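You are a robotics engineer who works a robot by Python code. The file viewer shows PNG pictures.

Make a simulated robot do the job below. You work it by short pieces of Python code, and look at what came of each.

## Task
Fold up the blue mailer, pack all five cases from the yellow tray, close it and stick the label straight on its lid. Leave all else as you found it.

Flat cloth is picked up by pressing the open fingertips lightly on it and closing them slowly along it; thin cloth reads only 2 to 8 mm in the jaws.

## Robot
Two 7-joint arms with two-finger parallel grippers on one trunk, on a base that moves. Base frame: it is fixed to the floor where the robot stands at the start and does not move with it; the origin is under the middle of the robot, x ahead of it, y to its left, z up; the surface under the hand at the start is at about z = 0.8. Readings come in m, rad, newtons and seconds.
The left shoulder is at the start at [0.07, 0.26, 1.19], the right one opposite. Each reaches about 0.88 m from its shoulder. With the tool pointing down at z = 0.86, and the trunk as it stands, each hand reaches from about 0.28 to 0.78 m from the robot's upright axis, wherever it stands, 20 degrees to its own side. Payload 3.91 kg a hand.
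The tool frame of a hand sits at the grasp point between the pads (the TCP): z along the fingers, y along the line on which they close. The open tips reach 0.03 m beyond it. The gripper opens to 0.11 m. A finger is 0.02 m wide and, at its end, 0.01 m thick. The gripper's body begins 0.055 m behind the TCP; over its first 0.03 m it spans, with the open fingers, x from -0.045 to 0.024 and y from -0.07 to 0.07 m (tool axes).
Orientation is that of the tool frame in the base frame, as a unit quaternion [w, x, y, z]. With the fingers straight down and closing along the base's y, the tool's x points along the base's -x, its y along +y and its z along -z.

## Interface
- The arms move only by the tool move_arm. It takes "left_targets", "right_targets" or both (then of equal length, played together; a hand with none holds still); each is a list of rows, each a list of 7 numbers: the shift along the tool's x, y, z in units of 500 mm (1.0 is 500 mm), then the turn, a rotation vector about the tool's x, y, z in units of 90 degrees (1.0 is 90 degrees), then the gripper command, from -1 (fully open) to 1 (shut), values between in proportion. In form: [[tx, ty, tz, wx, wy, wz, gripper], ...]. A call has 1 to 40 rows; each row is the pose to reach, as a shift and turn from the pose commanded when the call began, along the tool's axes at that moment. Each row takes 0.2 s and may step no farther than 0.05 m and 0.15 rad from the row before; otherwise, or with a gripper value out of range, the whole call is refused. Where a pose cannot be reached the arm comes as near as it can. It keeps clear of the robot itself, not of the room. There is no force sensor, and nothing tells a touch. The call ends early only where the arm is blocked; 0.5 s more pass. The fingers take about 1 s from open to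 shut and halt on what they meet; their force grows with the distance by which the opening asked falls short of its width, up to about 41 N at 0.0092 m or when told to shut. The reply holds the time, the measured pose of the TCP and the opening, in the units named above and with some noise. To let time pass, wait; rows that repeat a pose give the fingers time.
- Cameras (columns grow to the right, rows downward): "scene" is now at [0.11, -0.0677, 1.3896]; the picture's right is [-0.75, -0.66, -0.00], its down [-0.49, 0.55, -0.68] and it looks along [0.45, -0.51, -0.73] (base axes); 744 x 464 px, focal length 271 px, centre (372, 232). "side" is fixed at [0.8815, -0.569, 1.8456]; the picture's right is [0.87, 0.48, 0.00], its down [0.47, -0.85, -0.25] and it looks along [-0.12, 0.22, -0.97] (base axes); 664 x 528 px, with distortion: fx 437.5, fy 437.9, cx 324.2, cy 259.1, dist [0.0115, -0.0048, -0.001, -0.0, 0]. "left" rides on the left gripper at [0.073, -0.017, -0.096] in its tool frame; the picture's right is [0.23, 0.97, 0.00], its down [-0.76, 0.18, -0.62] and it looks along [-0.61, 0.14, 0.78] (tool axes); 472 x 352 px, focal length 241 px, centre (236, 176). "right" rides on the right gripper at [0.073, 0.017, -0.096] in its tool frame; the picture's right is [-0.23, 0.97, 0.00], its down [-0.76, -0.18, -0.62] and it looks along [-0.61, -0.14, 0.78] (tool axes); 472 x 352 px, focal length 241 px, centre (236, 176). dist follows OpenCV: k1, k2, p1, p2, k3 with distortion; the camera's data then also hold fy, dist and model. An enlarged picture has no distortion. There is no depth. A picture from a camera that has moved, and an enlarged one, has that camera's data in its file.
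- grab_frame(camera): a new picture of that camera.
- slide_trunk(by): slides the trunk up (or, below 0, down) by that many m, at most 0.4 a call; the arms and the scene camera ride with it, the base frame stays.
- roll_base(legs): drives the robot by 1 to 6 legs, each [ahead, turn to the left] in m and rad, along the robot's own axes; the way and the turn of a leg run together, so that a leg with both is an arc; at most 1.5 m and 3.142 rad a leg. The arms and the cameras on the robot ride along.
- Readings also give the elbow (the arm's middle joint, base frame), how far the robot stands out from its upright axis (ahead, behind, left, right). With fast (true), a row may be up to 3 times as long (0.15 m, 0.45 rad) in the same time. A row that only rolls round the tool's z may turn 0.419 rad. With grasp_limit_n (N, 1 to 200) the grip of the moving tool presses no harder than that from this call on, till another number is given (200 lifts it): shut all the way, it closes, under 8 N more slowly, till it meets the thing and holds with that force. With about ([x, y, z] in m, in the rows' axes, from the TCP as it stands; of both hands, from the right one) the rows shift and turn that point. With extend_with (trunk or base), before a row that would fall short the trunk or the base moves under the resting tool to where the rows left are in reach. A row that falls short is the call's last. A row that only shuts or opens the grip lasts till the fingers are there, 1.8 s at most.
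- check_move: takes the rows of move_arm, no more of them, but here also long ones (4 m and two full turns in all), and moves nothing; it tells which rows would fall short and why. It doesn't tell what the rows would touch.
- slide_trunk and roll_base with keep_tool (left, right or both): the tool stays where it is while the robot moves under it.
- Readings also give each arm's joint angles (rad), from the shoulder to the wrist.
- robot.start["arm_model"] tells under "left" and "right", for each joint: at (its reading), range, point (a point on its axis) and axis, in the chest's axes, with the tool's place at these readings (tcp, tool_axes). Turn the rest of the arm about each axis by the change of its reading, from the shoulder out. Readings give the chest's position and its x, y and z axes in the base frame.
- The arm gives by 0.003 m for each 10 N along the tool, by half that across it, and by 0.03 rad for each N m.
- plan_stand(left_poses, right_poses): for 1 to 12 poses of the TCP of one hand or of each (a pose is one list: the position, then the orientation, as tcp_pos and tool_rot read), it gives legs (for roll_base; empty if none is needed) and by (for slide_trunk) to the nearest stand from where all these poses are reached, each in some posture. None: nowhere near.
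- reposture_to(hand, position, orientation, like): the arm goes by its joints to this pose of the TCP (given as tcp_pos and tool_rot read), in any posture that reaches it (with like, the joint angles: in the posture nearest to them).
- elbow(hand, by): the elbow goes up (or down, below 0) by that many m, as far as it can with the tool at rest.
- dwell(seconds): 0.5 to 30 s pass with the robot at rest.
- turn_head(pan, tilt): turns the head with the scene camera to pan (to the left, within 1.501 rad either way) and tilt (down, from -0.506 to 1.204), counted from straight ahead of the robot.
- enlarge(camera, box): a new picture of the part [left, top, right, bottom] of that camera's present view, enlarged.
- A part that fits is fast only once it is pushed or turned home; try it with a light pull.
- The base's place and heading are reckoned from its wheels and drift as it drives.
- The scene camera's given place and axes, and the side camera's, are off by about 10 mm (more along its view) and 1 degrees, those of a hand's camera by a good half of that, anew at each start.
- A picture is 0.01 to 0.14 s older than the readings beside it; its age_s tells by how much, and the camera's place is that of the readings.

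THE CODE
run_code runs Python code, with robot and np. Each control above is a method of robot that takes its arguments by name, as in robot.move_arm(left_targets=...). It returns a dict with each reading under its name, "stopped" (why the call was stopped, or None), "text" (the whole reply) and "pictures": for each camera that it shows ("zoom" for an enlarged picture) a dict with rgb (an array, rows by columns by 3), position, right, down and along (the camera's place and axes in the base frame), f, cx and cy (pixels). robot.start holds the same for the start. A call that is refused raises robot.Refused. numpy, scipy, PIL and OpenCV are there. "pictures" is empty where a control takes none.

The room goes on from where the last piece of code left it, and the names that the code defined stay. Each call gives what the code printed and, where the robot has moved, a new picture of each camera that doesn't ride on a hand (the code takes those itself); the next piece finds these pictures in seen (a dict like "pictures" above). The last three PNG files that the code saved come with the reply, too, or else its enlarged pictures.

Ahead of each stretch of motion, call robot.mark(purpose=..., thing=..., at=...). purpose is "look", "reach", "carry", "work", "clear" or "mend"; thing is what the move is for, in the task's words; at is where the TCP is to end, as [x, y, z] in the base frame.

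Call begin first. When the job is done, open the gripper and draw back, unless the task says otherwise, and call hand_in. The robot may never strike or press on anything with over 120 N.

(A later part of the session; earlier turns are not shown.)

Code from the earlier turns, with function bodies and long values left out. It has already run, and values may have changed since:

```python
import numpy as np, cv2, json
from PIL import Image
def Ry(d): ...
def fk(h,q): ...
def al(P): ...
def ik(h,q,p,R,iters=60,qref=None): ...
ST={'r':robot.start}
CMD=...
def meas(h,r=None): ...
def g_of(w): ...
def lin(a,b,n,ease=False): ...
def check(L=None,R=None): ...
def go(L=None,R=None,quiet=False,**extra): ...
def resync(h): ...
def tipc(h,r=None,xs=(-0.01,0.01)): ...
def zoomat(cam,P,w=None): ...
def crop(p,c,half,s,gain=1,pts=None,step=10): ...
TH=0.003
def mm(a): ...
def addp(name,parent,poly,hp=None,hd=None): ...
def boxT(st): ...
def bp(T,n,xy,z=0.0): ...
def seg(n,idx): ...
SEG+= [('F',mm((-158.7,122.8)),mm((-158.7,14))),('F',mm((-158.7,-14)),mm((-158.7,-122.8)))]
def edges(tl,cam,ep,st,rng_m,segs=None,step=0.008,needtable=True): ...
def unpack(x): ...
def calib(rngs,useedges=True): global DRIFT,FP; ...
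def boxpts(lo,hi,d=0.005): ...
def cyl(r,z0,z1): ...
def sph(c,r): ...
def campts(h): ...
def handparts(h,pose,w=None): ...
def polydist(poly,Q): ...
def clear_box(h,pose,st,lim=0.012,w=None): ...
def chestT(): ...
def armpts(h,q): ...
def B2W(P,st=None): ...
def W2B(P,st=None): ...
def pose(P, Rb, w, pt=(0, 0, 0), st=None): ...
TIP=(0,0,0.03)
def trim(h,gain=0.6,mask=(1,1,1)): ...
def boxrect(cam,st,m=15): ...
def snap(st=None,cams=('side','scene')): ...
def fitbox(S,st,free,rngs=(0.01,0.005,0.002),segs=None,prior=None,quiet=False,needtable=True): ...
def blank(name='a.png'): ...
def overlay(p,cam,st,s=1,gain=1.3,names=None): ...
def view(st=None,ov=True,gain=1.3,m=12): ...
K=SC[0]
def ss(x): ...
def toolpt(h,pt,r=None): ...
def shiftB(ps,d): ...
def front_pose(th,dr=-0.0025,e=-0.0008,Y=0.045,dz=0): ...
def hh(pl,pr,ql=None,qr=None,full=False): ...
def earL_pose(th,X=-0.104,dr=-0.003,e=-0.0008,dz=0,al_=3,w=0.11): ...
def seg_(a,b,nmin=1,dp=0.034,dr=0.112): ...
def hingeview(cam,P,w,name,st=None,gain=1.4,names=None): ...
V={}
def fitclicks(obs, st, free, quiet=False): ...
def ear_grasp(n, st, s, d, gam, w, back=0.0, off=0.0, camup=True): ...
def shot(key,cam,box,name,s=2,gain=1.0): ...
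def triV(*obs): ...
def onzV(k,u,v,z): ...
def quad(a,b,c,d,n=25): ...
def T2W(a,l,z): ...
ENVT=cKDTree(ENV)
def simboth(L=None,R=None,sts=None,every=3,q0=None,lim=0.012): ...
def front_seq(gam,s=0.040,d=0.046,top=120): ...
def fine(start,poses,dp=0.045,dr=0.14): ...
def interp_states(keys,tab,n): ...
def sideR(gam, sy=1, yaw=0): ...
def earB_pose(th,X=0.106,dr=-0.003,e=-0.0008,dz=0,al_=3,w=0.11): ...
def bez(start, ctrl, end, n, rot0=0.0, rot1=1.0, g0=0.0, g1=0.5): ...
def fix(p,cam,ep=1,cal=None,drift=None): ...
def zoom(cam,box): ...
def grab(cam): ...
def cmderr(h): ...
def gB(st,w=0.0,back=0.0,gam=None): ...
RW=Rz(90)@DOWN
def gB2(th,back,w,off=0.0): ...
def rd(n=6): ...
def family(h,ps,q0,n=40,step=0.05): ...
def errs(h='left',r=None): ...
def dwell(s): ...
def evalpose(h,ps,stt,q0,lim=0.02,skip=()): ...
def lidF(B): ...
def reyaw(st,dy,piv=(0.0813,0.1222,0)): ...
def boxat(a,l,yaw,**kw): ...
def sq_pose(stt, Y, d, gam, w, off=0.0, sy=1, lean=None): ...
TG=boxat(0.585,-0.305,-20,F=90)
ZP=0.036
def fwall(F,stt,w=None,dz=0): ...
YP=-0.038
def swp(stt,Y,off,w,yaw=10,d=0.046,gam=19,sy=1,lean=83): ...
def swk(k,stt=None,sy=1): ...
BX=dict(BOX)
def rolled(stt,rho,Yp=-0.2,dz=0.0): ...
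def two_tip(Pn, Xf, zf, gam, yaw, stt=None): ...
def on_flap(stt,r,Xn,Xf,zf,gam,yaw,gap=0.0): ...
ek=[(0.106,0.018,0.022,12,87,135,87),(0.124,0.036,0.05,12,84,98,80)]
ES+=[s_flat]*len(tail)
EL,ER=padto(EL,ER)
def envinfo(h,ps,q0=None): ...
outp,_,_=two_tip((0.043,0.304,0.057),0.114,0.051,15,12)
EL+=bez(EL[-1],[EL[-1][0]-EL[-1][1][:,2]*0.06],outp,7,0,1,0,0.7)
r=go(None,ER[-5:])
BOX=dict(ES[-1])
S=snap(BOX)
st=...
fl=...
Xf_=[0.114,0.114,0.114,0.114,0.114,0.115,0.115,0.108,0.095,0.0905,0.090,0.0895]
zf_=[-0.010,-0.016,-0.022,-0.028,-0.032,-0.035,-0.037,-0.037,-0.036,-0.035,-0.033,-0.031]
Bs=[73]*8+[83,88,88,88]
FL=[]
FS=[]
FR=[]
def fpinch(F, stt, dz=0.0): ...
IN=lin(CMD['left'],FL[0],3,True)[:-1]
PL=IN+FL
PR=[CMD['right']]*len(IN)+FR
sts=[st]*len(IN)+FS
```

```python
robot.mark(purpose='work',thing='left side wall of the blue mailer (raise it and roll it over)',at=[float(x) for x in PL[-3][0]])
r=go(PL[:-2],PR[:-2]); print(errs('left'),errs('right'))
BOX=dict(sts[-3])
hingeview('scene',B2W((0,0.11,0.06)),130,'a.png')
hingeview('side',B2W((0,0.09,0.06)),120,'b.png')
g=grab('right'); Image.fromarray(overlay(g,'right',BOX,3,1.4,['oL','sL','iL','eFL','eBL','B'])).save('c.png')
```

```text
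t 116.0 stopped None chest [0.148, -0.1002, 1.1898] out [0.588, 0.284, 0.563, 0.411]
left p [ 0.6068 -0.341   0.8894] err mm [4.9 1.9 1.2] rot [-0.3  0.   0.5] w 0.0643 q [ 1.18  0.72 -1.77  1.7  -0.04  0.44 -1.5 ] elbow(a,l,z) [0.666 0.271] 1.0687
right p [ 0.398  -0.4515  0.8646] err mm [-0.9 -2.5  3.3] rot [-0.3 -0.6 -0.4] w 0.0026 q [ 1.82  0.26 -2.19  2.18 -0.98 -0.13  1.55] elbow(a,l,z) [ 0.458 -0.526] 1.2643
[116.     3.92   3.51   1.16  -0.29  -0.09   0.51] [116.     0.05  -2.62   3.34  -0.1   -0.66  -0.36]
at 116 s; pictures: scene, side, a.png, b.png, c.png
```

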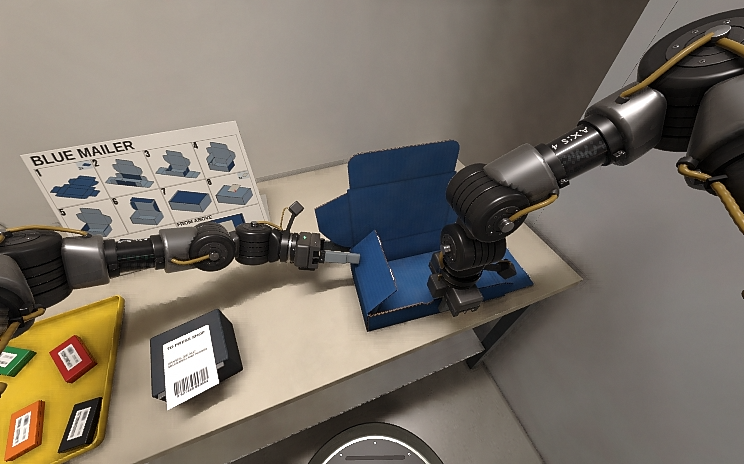

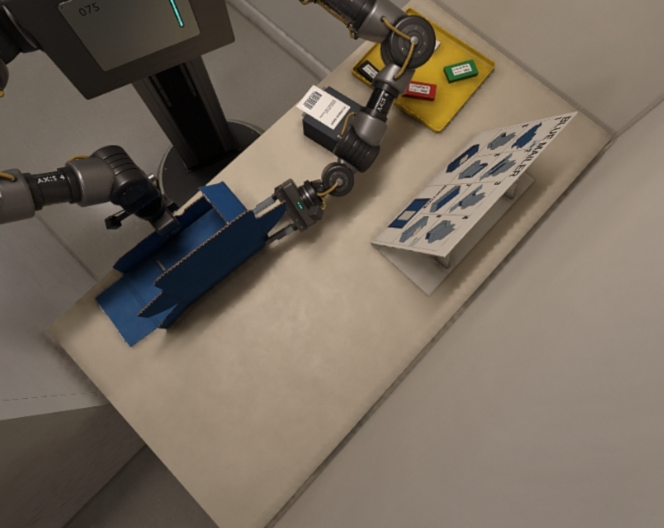

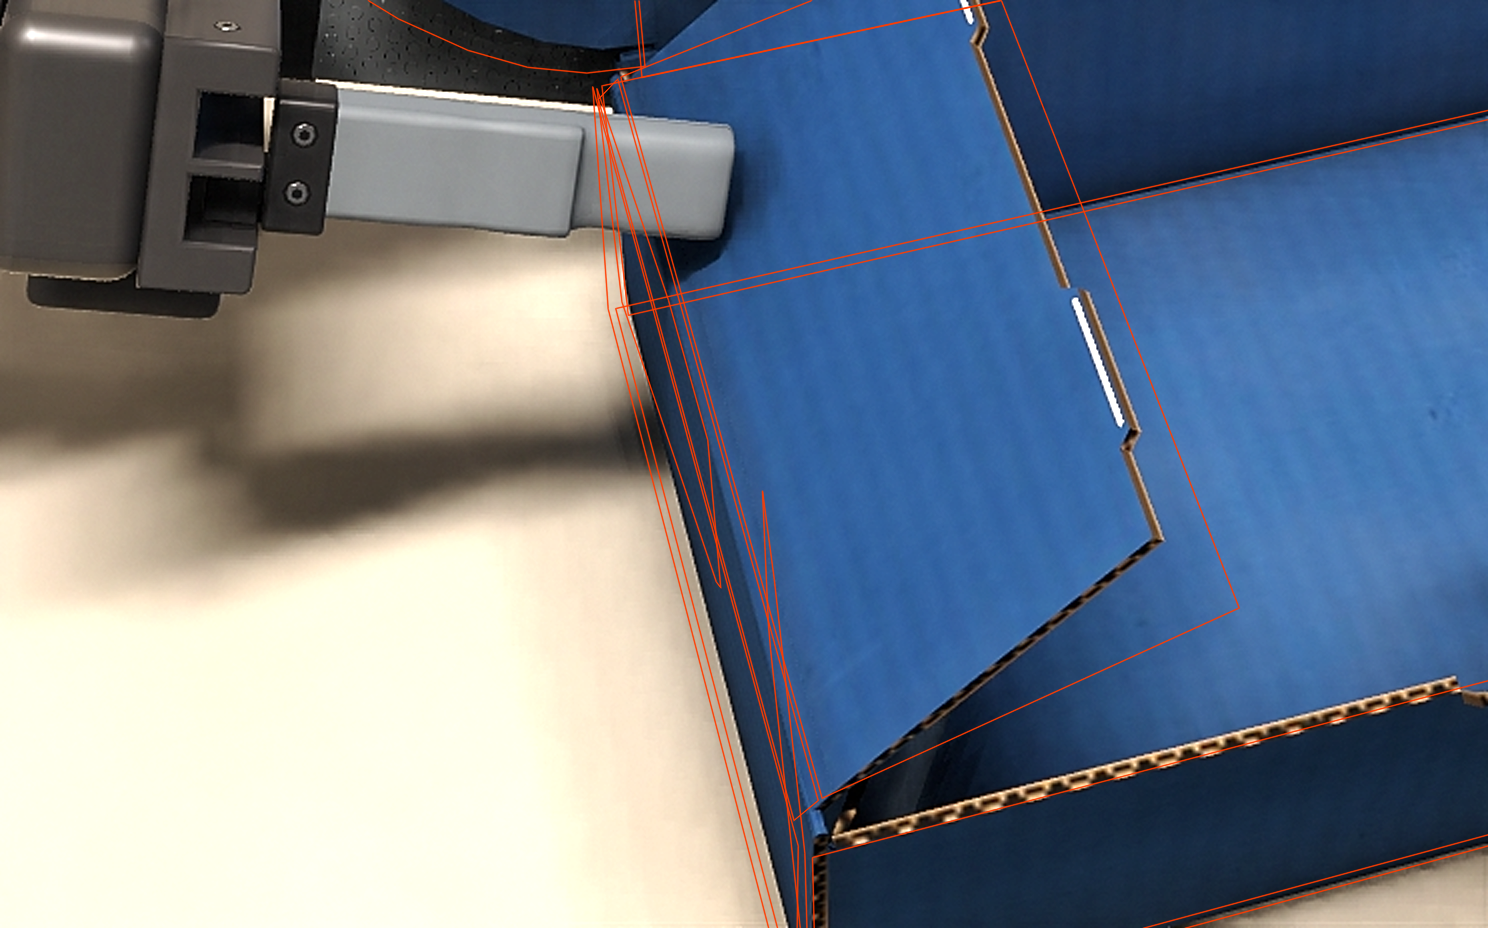

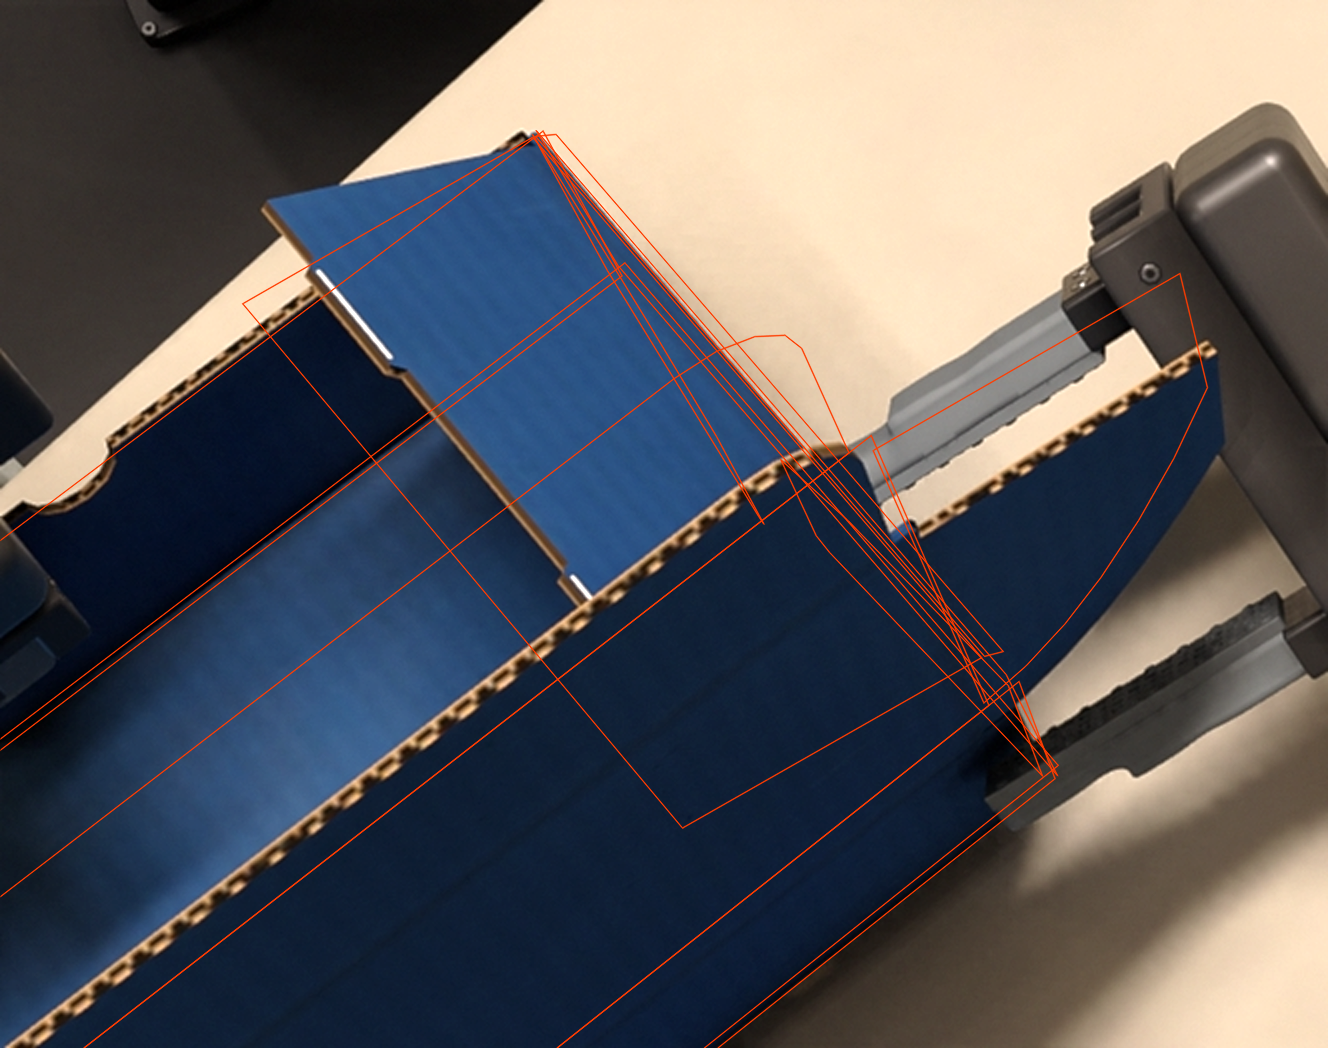

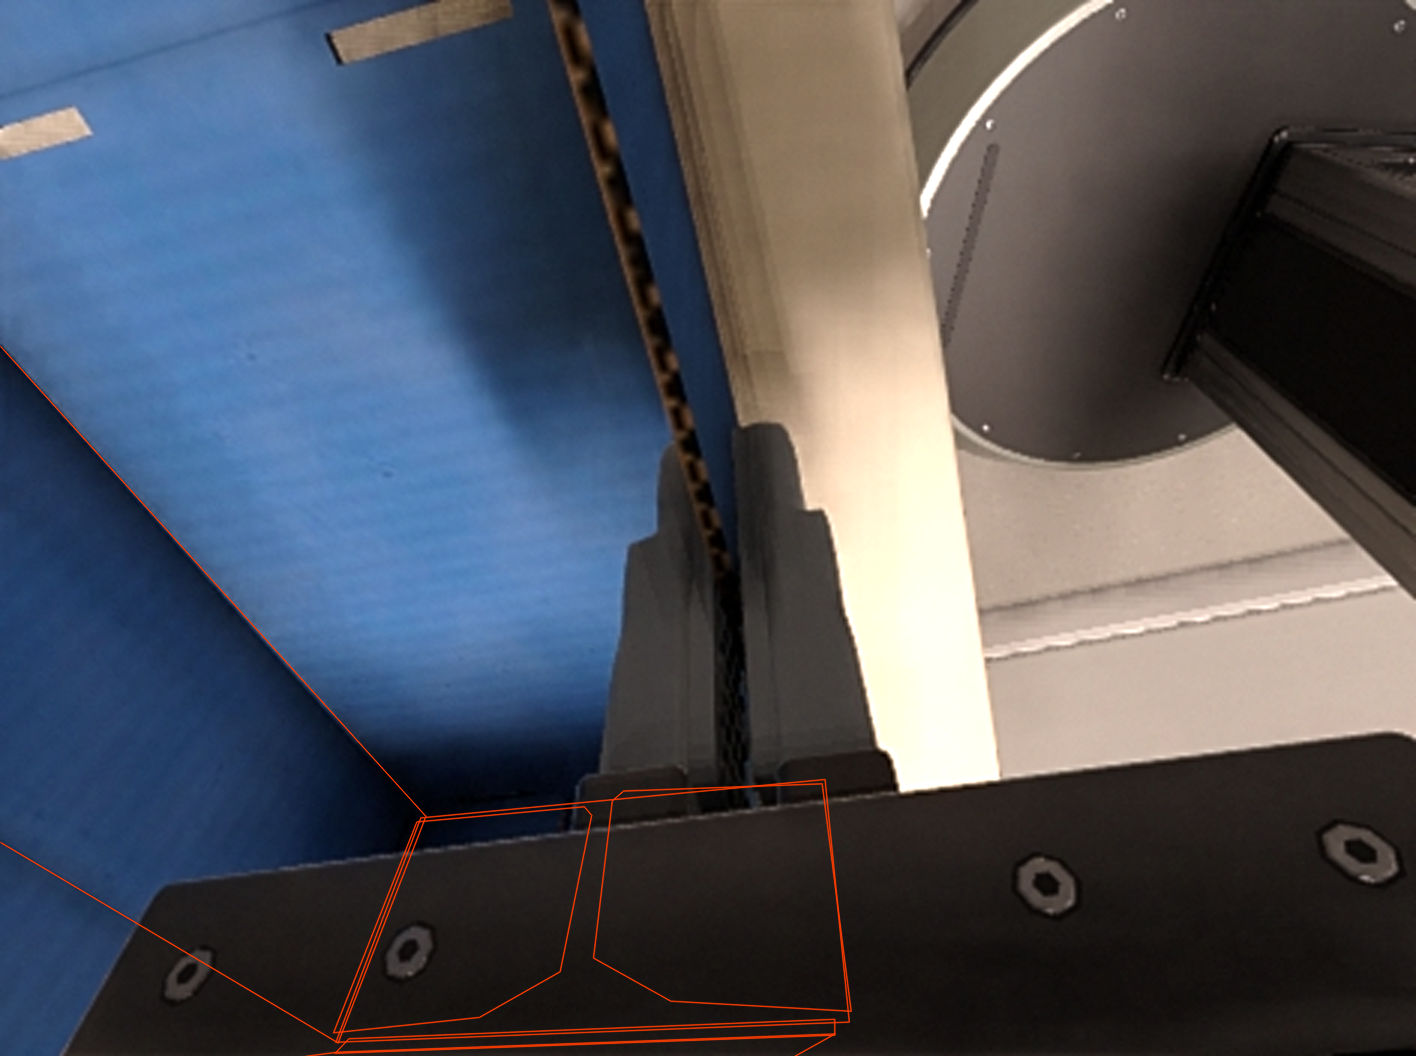

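```python
S=snap(BOX)
st=dict(BOX,B=83,oL=91,sL=28,iL=26)
st=fitbox(S,st,['x','y','yaw','F'],rngs=(0.006,0.003,0.002),segs=[s for s in SEG if s[0] in('iR','oR','F','eFR')],needtable=False)
st=fitbox(S,st,['B','lid'],rngs=(0.01,0.005,0.003),segs=[s for s in SEG if s[0] in('tuck','wL','wR')],needtable=False)
st=fitbox(S,st,['oL','sL','iL'],rngs=(0.008,0.004,0.002),segs=[s for s in SEG if s[0] in('iL',)],needtable=False)
def tips(h,stt=None,r=None):
    r=r or ST['r']; w=r[h+'_gripper_width']; return np.round(W2B(toolpt(h,(0,w/2,0.03),r),stt),4),np.round(W2B(toolpt(h,(0,-w/2,0.03),r),stt),4)
print(tips('left',st),tips('right',st))
def mpose(h):
    p,R=meas(h); return [p,R,g_of(ST['r'][h+'_gripper_width'])]
print(clear_box('left',mpose('left'),st,0.01))
hingeview('scene',B2W((0,0.11,0.06)),130,'a.png',st)
hingeview('scene',B2W((-0.08,0.118,0.08)),62,'b.png',st,names=['base'])
g=grab('left'); Image.fromarray(overlay(g,'left',st,3,1.4,['oL','sL','iL','B'])).save('c.png')
```

```text
n {'F': 22, 'eFR': 18, 'iR': 42} med mm 0.40 {'x': 0.4887, 'y': -0.4473, 'yaw': -20.9412, 'F': 87.6575}
n {'tuck': 53, 'wL': 37, 'wR': 5} med mm 0.64 {'B': 83.7844, 'lid': 1.7843}
n {'iL': 42} med mm 0.25 {'oL': 89.6356, 'sL': 40.1893, 'iL': 5.0358}
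(array([0.0398, 0.1138, 0.0995]), array([0.0937, 0.1121, 0.0645])) (array([-0.0834, -0.0364,  0.0343]), array([-0.0808, -0.0363,  0.0344]))
{'f+:sL': 7.0, 'f+:iL': -0.3, 'f-:B': -0.4, 'f-:lid': 9.8, 'f-:eBL': 2.1, 'f-:oL': 7.5}
at 116 s; pictures: a.png, b.png, c.png
```

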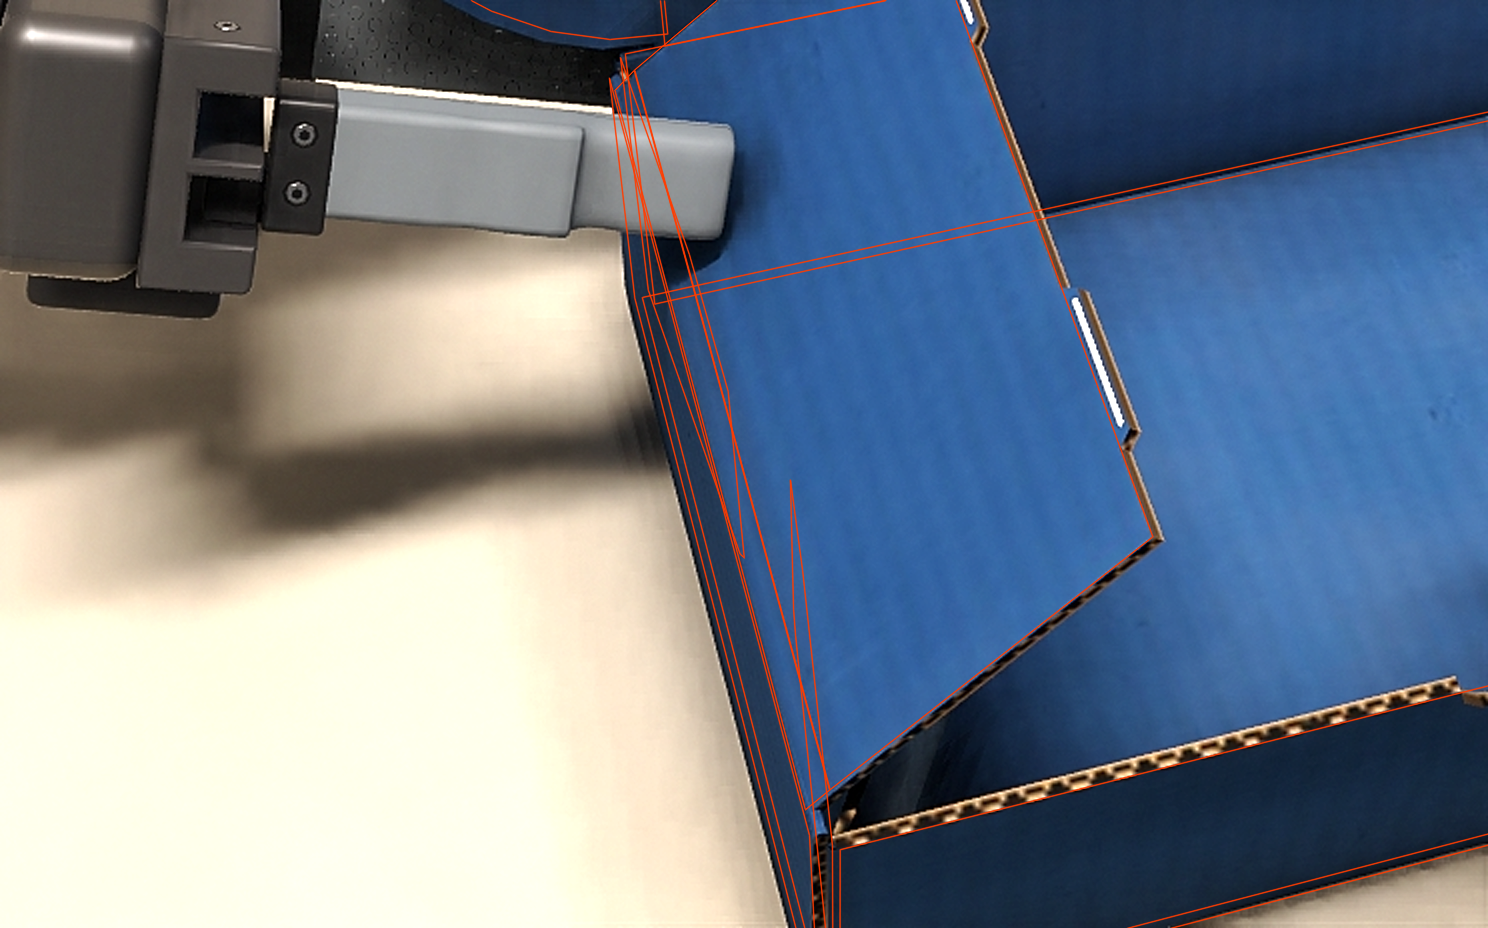

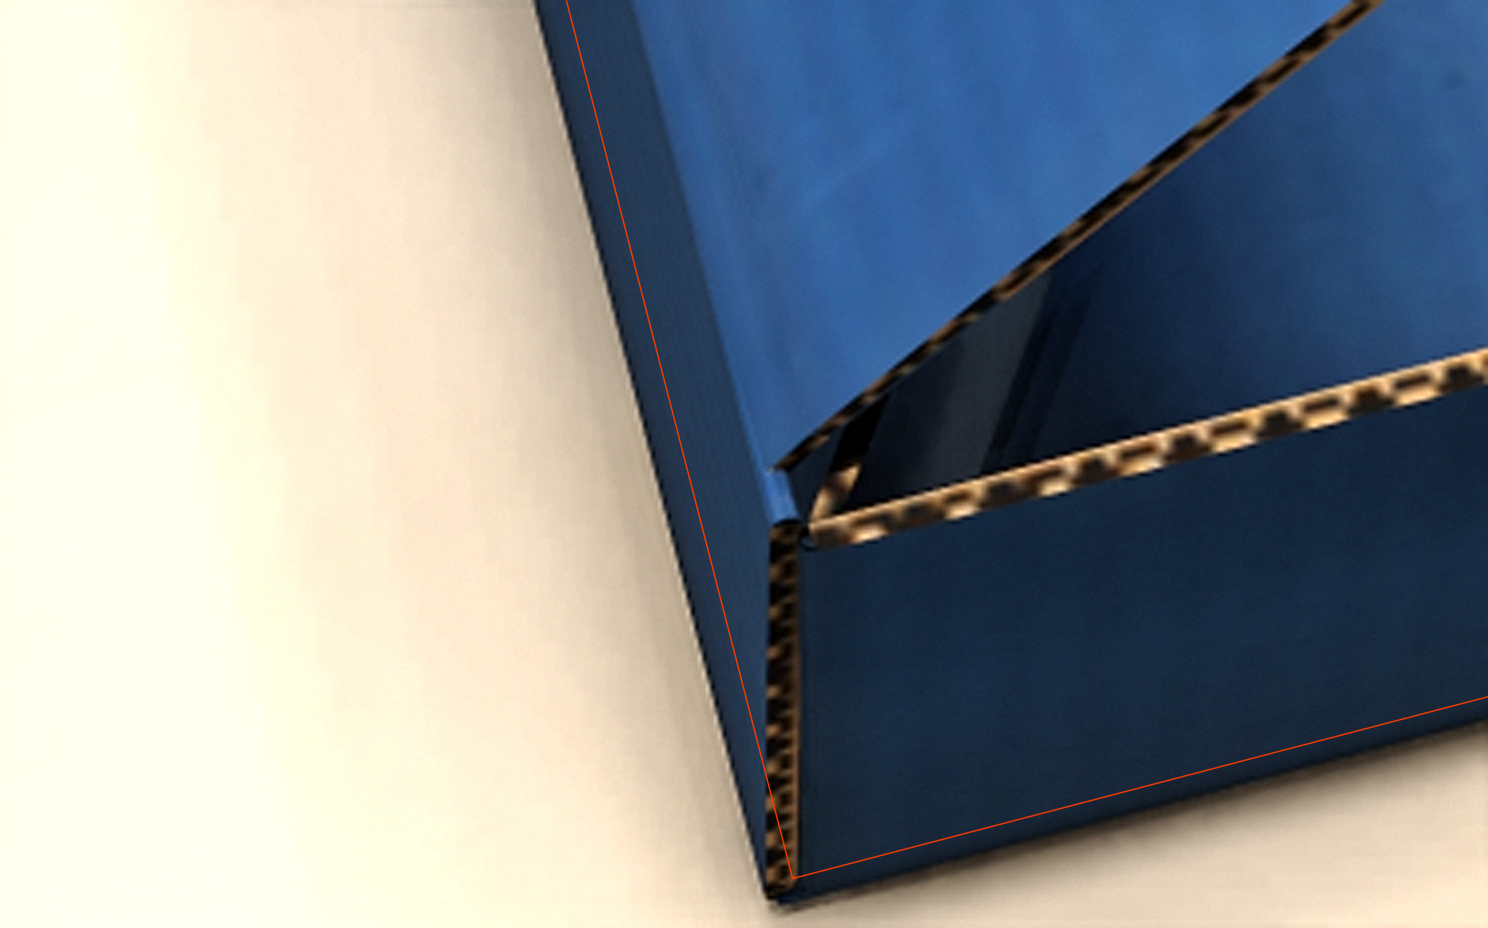

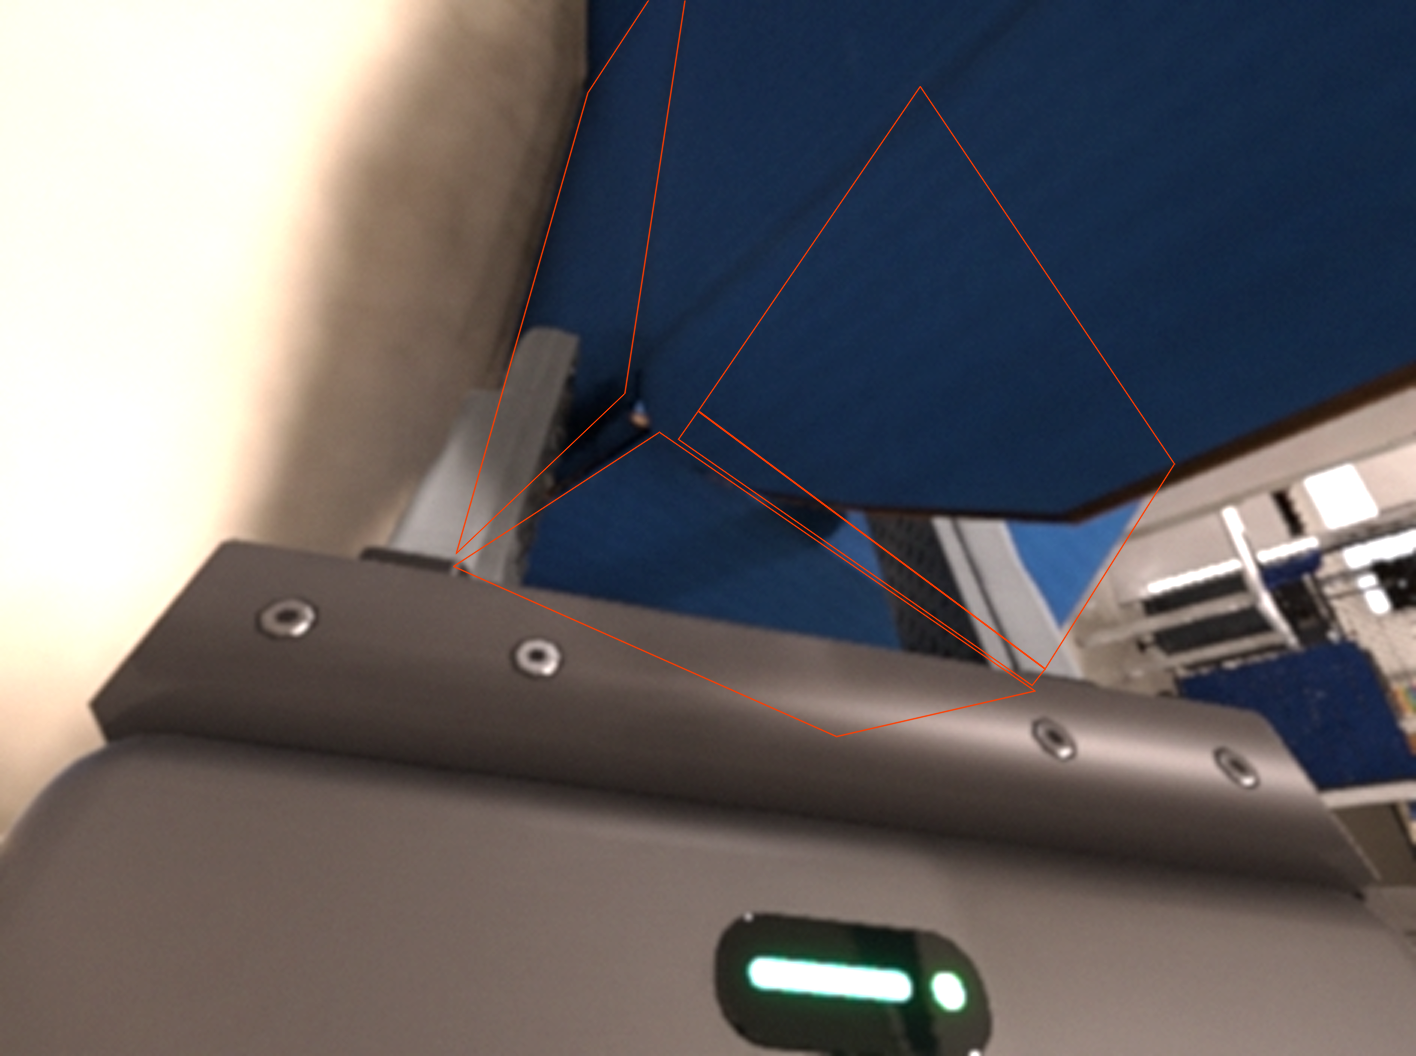

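```python
BOX=dict(st); BY=dict(st)
print('cmd tips',np.round(W2B(CMD['left'][0]+CMD['left'][1]@np.array([0,0.032,0.03]),BY),4))
kk=[((0.035,0.1065,0.094),0.0875,0.060),((0.034,0.103,0.089),0.0865,0.057),((0.034,0.102,0.0855),0.0865,0.054)]
PL=[two_tip(p,xf,zf,14,12,BY)[0] for p,xf,zf in kk]
for p in PL: print(round((1-p[2])*0.055,4),clear_box('left',p,dict(BY,B=89,lid=1,sL=50,iL=45),0.01))
# keep the opening as it is (a change under 3 mm would go by way of a wider one) unless it is larger
w0=(1-CMD['left'][2])*0.055; print(w0)
```

```text
cmd tips [0.0358 0.1104 0.0982]
0.0626 {'f+:oL': 9.7, 'f+:sL': 3.8, 'f+:iL': 1.3, 'f-:B': -1.4, 'f-:eBL': 3.0, 'f-:oL': 3.3, 'body:wL': 9.2}
0.0616 {'f+:eBL': 8.8, 'f+:oL': 5.6, 'f+:sL': 0.4, 'f+:iL': -1.5, 'f-:B': -1.4, 'f-:eBL': 3.0, 'f-:oL': 3.5, 'body:wL': 8.9}
0.0613 {'f+:eBL': 5.6, 'f+:oL': 2.4, 'f+:sL': -1.2, 'f+:iL': -1.5, 'f-:B': -1.5, 'f-:eBL': 3.4, 'f-:oL': 3.6, 'body:wL': 9.9}
0.06397854462211335
at 116 s; pictures: none, as the robot has not moved
```

```python
kk=[((0.035,0.1065,0.094),0.0875,0.065),((0.034,0.103,0.089),0.0865,0.060),((0.034,0.102,0.0855),0.0865,0.0565)]
PL=[two_tip(p,xf,zf,14,12,BY)[0] for p,xf,zf in kk]
for p in PL: p[2]=g_of(0.0602)
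robot.mark(purpose='work',thing='left inner wall of the blue mailer (press it over the ears)',at=[float(x) for x in PL[-1][0]])
r=go(PL); print(errs('left'),errs('right'))
st=dict(BOX,B=88,sL=50,iL=35)
S=snap(st)
st=fitbox(S,st,['x','y','yaw','F'],rngs=(0.004,0.002),segs=[s for s in SEG if s[0] in('iR','oR','F','eFR')],needtable=False)
st=fitbox(S,st,['B','lid'],rngs=(0.01,0.005,0.003),segs=[s for s in SEG if s[0] in('tuck','wL','wR')],needtable=False)
print(tips('left',st))
hingeview('scene',B2W((0,0.10,0.06)),130,'a.png',st)
hingeview('side',B2W((0,0.09,0.06)),120,'b.png',st)
hingeview('scene',B2W((-0.08,0.11,0.08)),62,'c.png',st,names=['base'])
```

```text
t 117.3 stopped None chest [0.1469, -0.1016, 1.1885] out [0.583, 0.284, 0.551, 0.411]
left p [ 0.5958 -0.3519  0.8816] err mm [-0.8 -1.   3.1] rot [-0.3  0.5  0.4] w 0.0603 q [ 1.18  0.68 -1.81  1.68  0.    0.43 -1.56] elbow(a,l,z) [0.67  0.258] 1.0636
right p [ 0.3979 -0.4518  0.8646] err mm [-1.  -2.8  3.3] rot [-0.3 -0.2 -0.4] w 0.0026 q [ 1.82  0.26 -2.18  2.17 -0.99 -0.12  1.55] elbow(a,l,z) [ 0.456 -0.528] 1.2631
[117.3   -0.38  -1.18   3.06  -0.48   0.4    0.41] [117.3    0.08  -2.94   3.34  -0.25  -0.28  -0.37]
n {'F': 27, 'eFR': 18, 'iR': 42} med mm 0.46 {'x': 0.4884, 'y': -0.4478, 'yaw': -21.2239, 'F': 88.0699}
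n {'tuck': 52, 'wL': 32, 'wR': 2} med mm 0.47 {'B': 90.2476, 'lid': 0.8608}
(array([0.0334, 0.1014, 0.0891]), array([0.0859, 0.098 , 0.0596]))
at 117 s; pictures: scene, side, a.png, b.png, c.png
```

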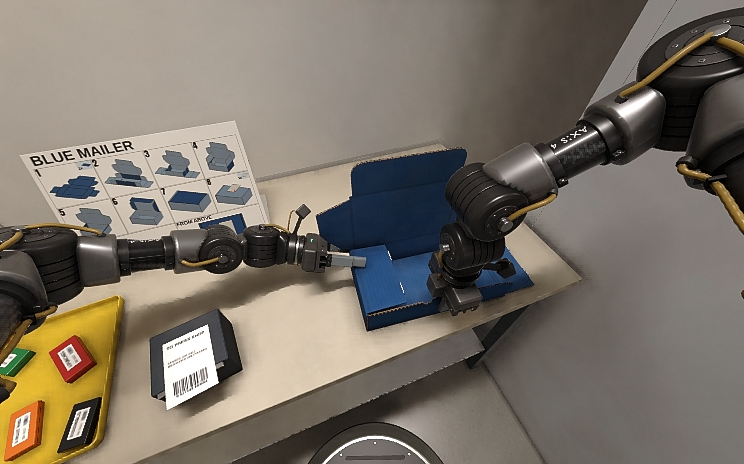

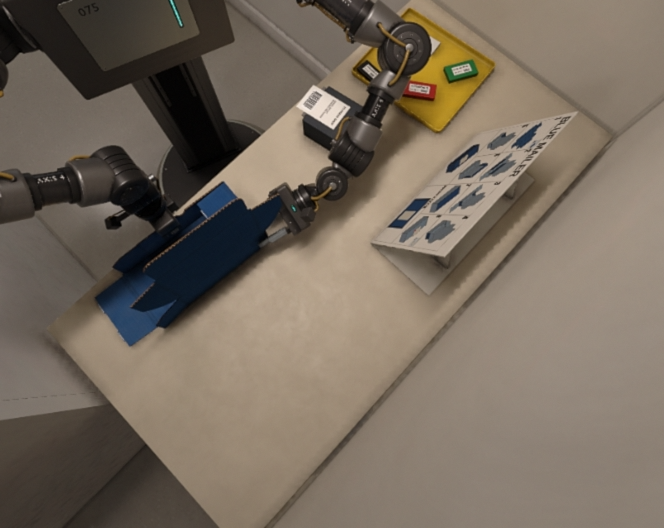

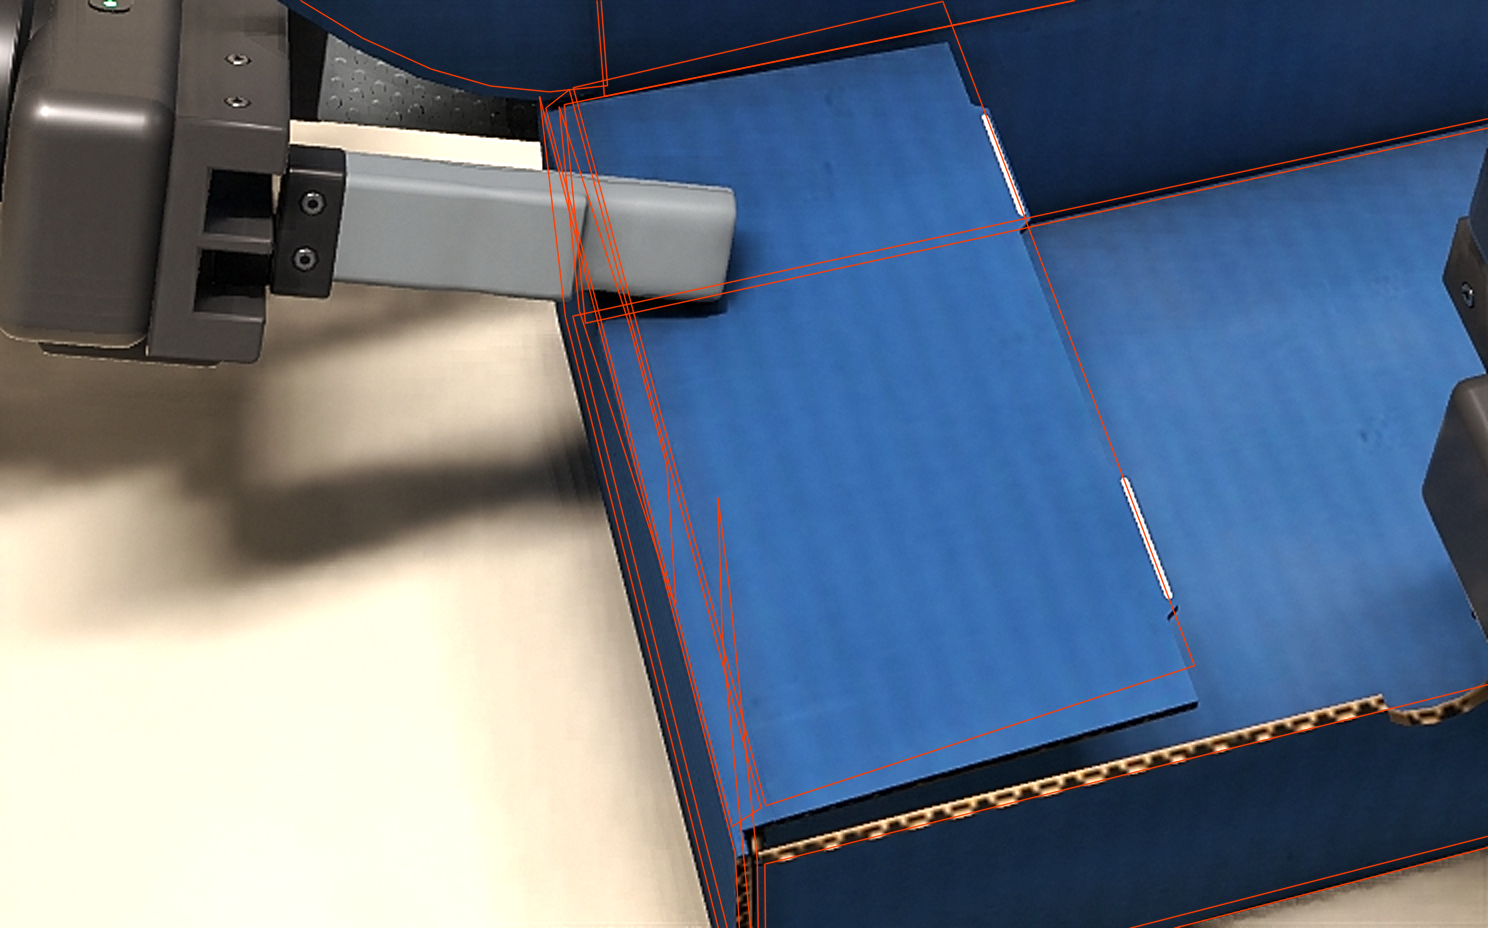

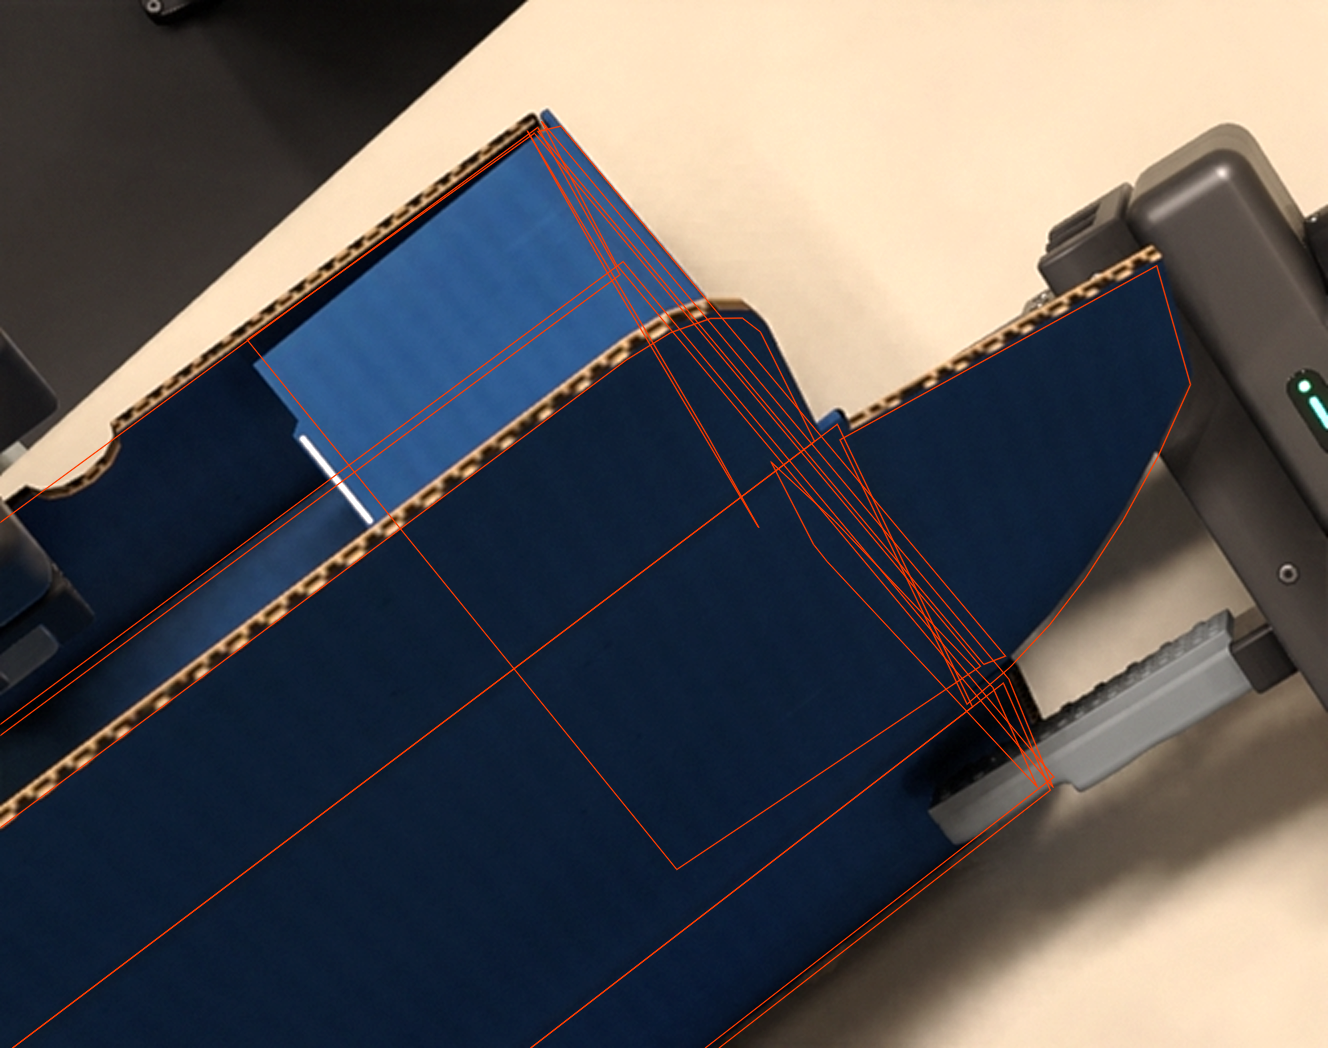

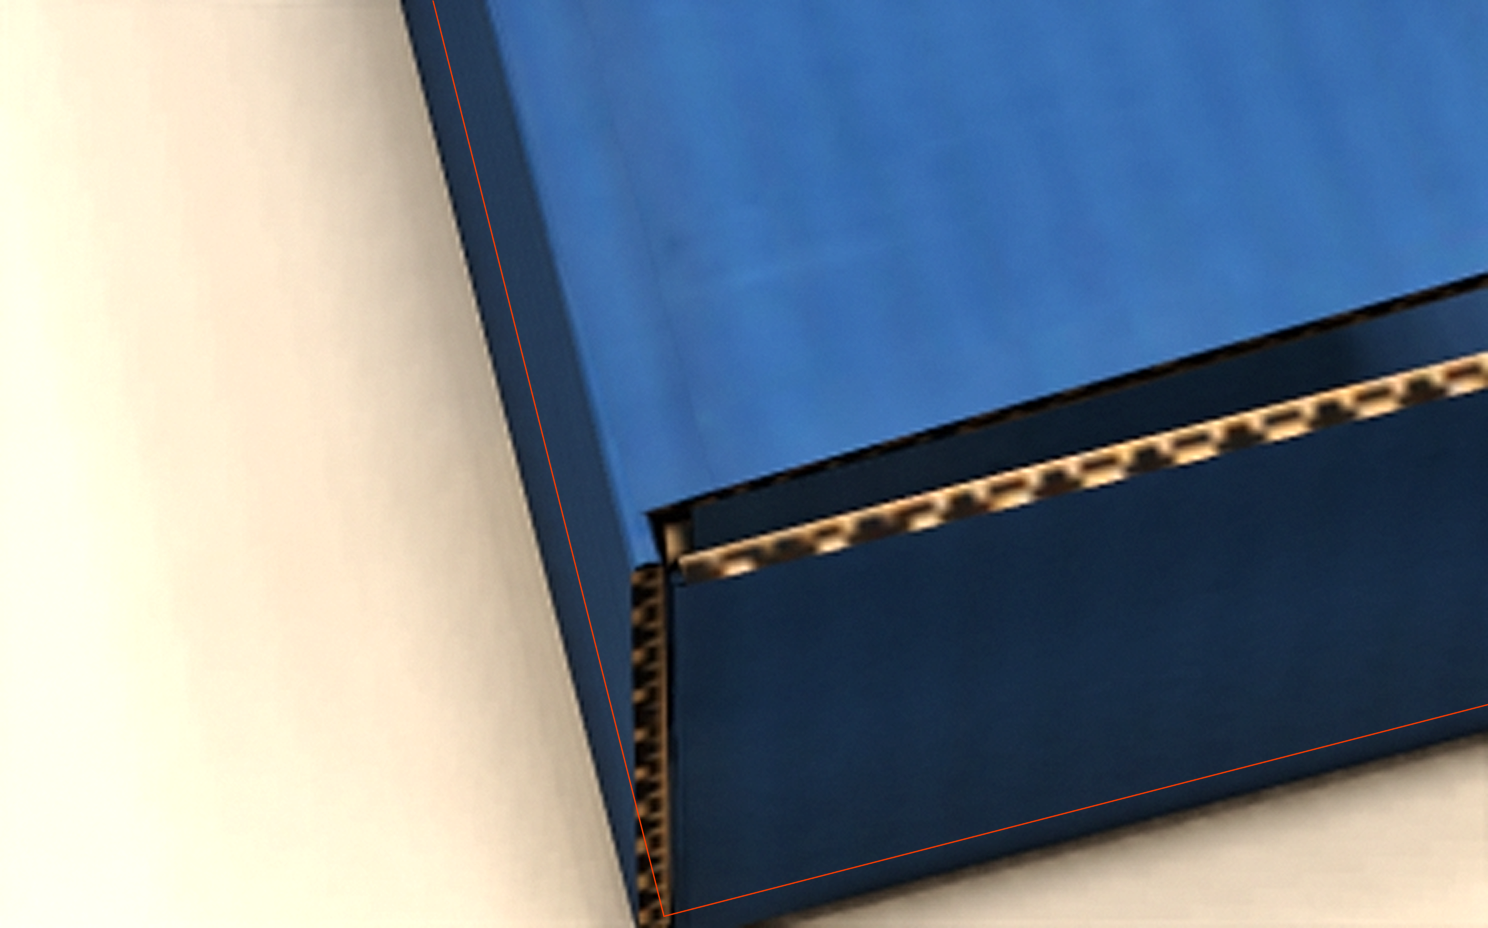

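```python
st=dict(st,sL=85,iL=10,oL=90)
st=fitbox(S,st,['x','y','yaw','F','oR','B','lid','sL','iL','eFR'],rngs=(0.004,0.003,0.002),segs=[s for s in SEG if s[0] in('iR','oR','F','eFR','iL','tuck','wL','wR')],needtable=False)
print(tips('left',st),tips('right',st))
for key,cam,w in(('s','side',111),('c','scene',124)):
    z=zoomat(cam,B2W((-0.08,0.09,0.07),st),w/2); V[key]=(fix(z,cam),2)
    Image.fromarray(overlay(z,cam,st,2,1.4,['F','iL','oL','sL'])).save('a.png' if key=='s' else 'b.png')
blank('c.png')
```

```text
n {'F': 26, 'tuck': 49, 'wL': 35, 'iL': 34, 'eFR': 19, 'iR': 42} med mm 0.20 {'x': 0.4883, 'y': -0.4462, 'yaw': -20.964, 'F': 88.5737, 'oR': 1.3009, 'B': 90.3563, 'lid': 0.5709, 'sL': 84.5995, 'iL': 5.9893, 'eFR': -0.6714}
(array([0.0345, 0.0997, 0.0891]), array([0.087 , 0.0961, 0.0596])) (array([-0.0828, -0.0377,  0.0343]), array([-0.0802, -0.0377,  0.0344]))
at 117 s; pictures: a.png, b.png, c.png
```

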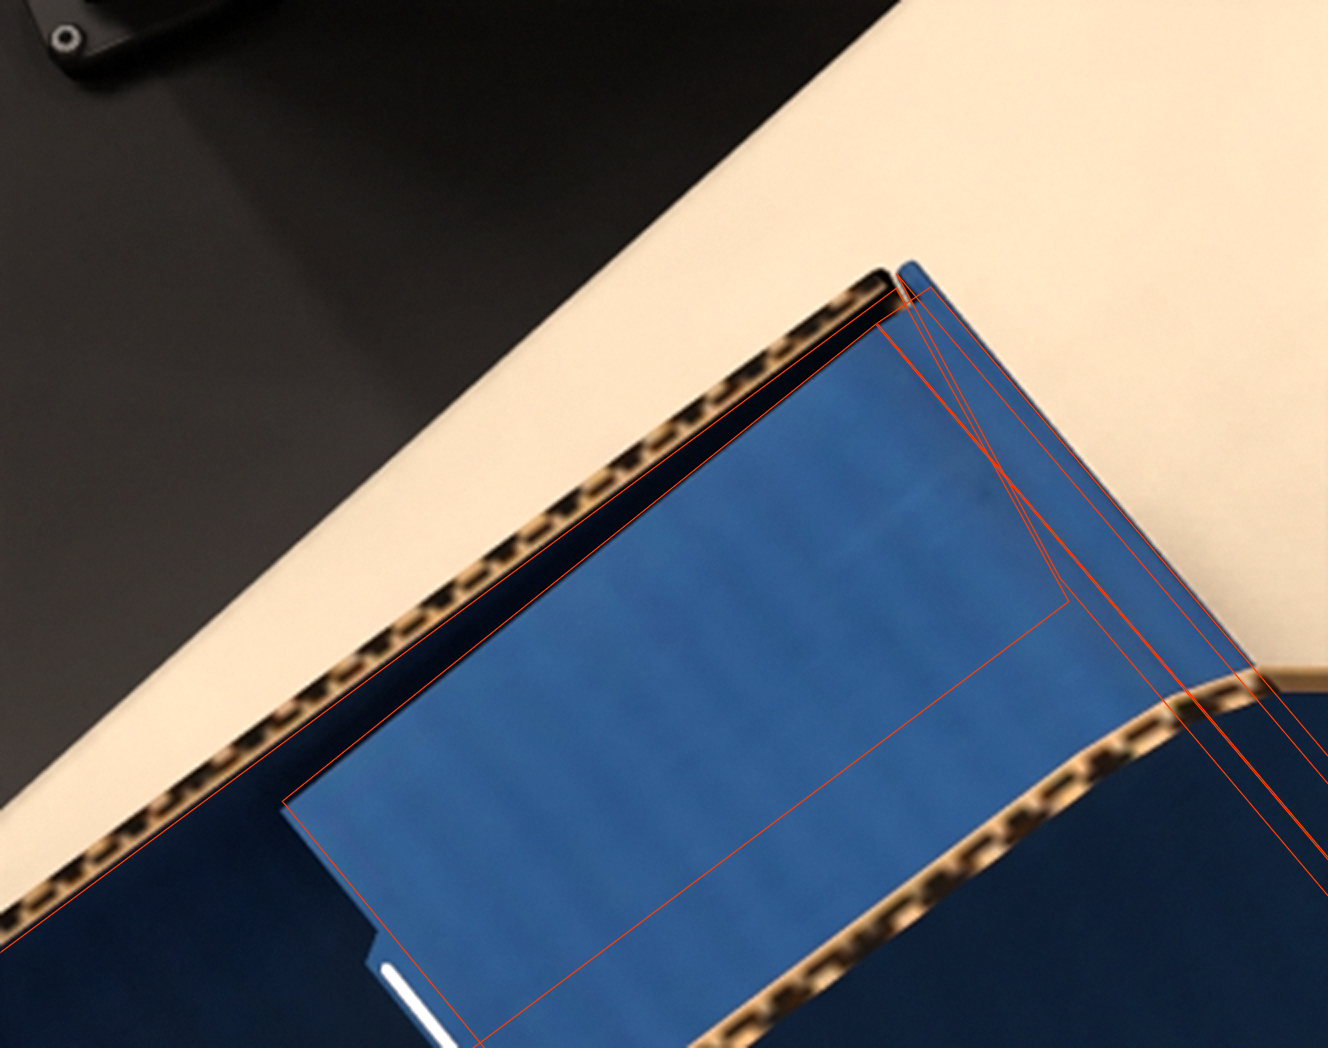

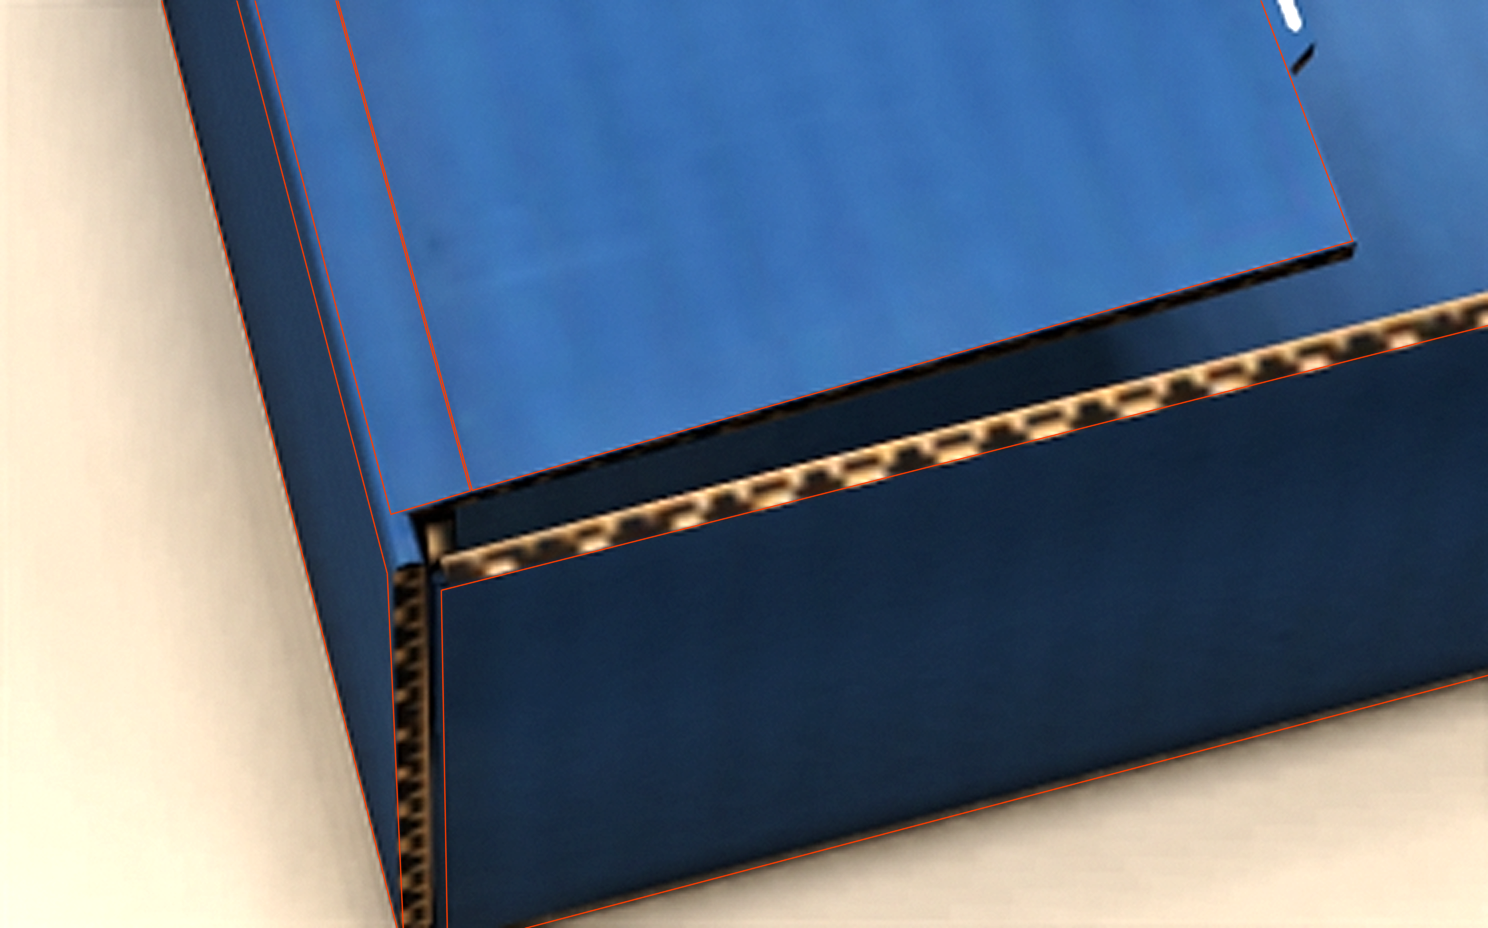

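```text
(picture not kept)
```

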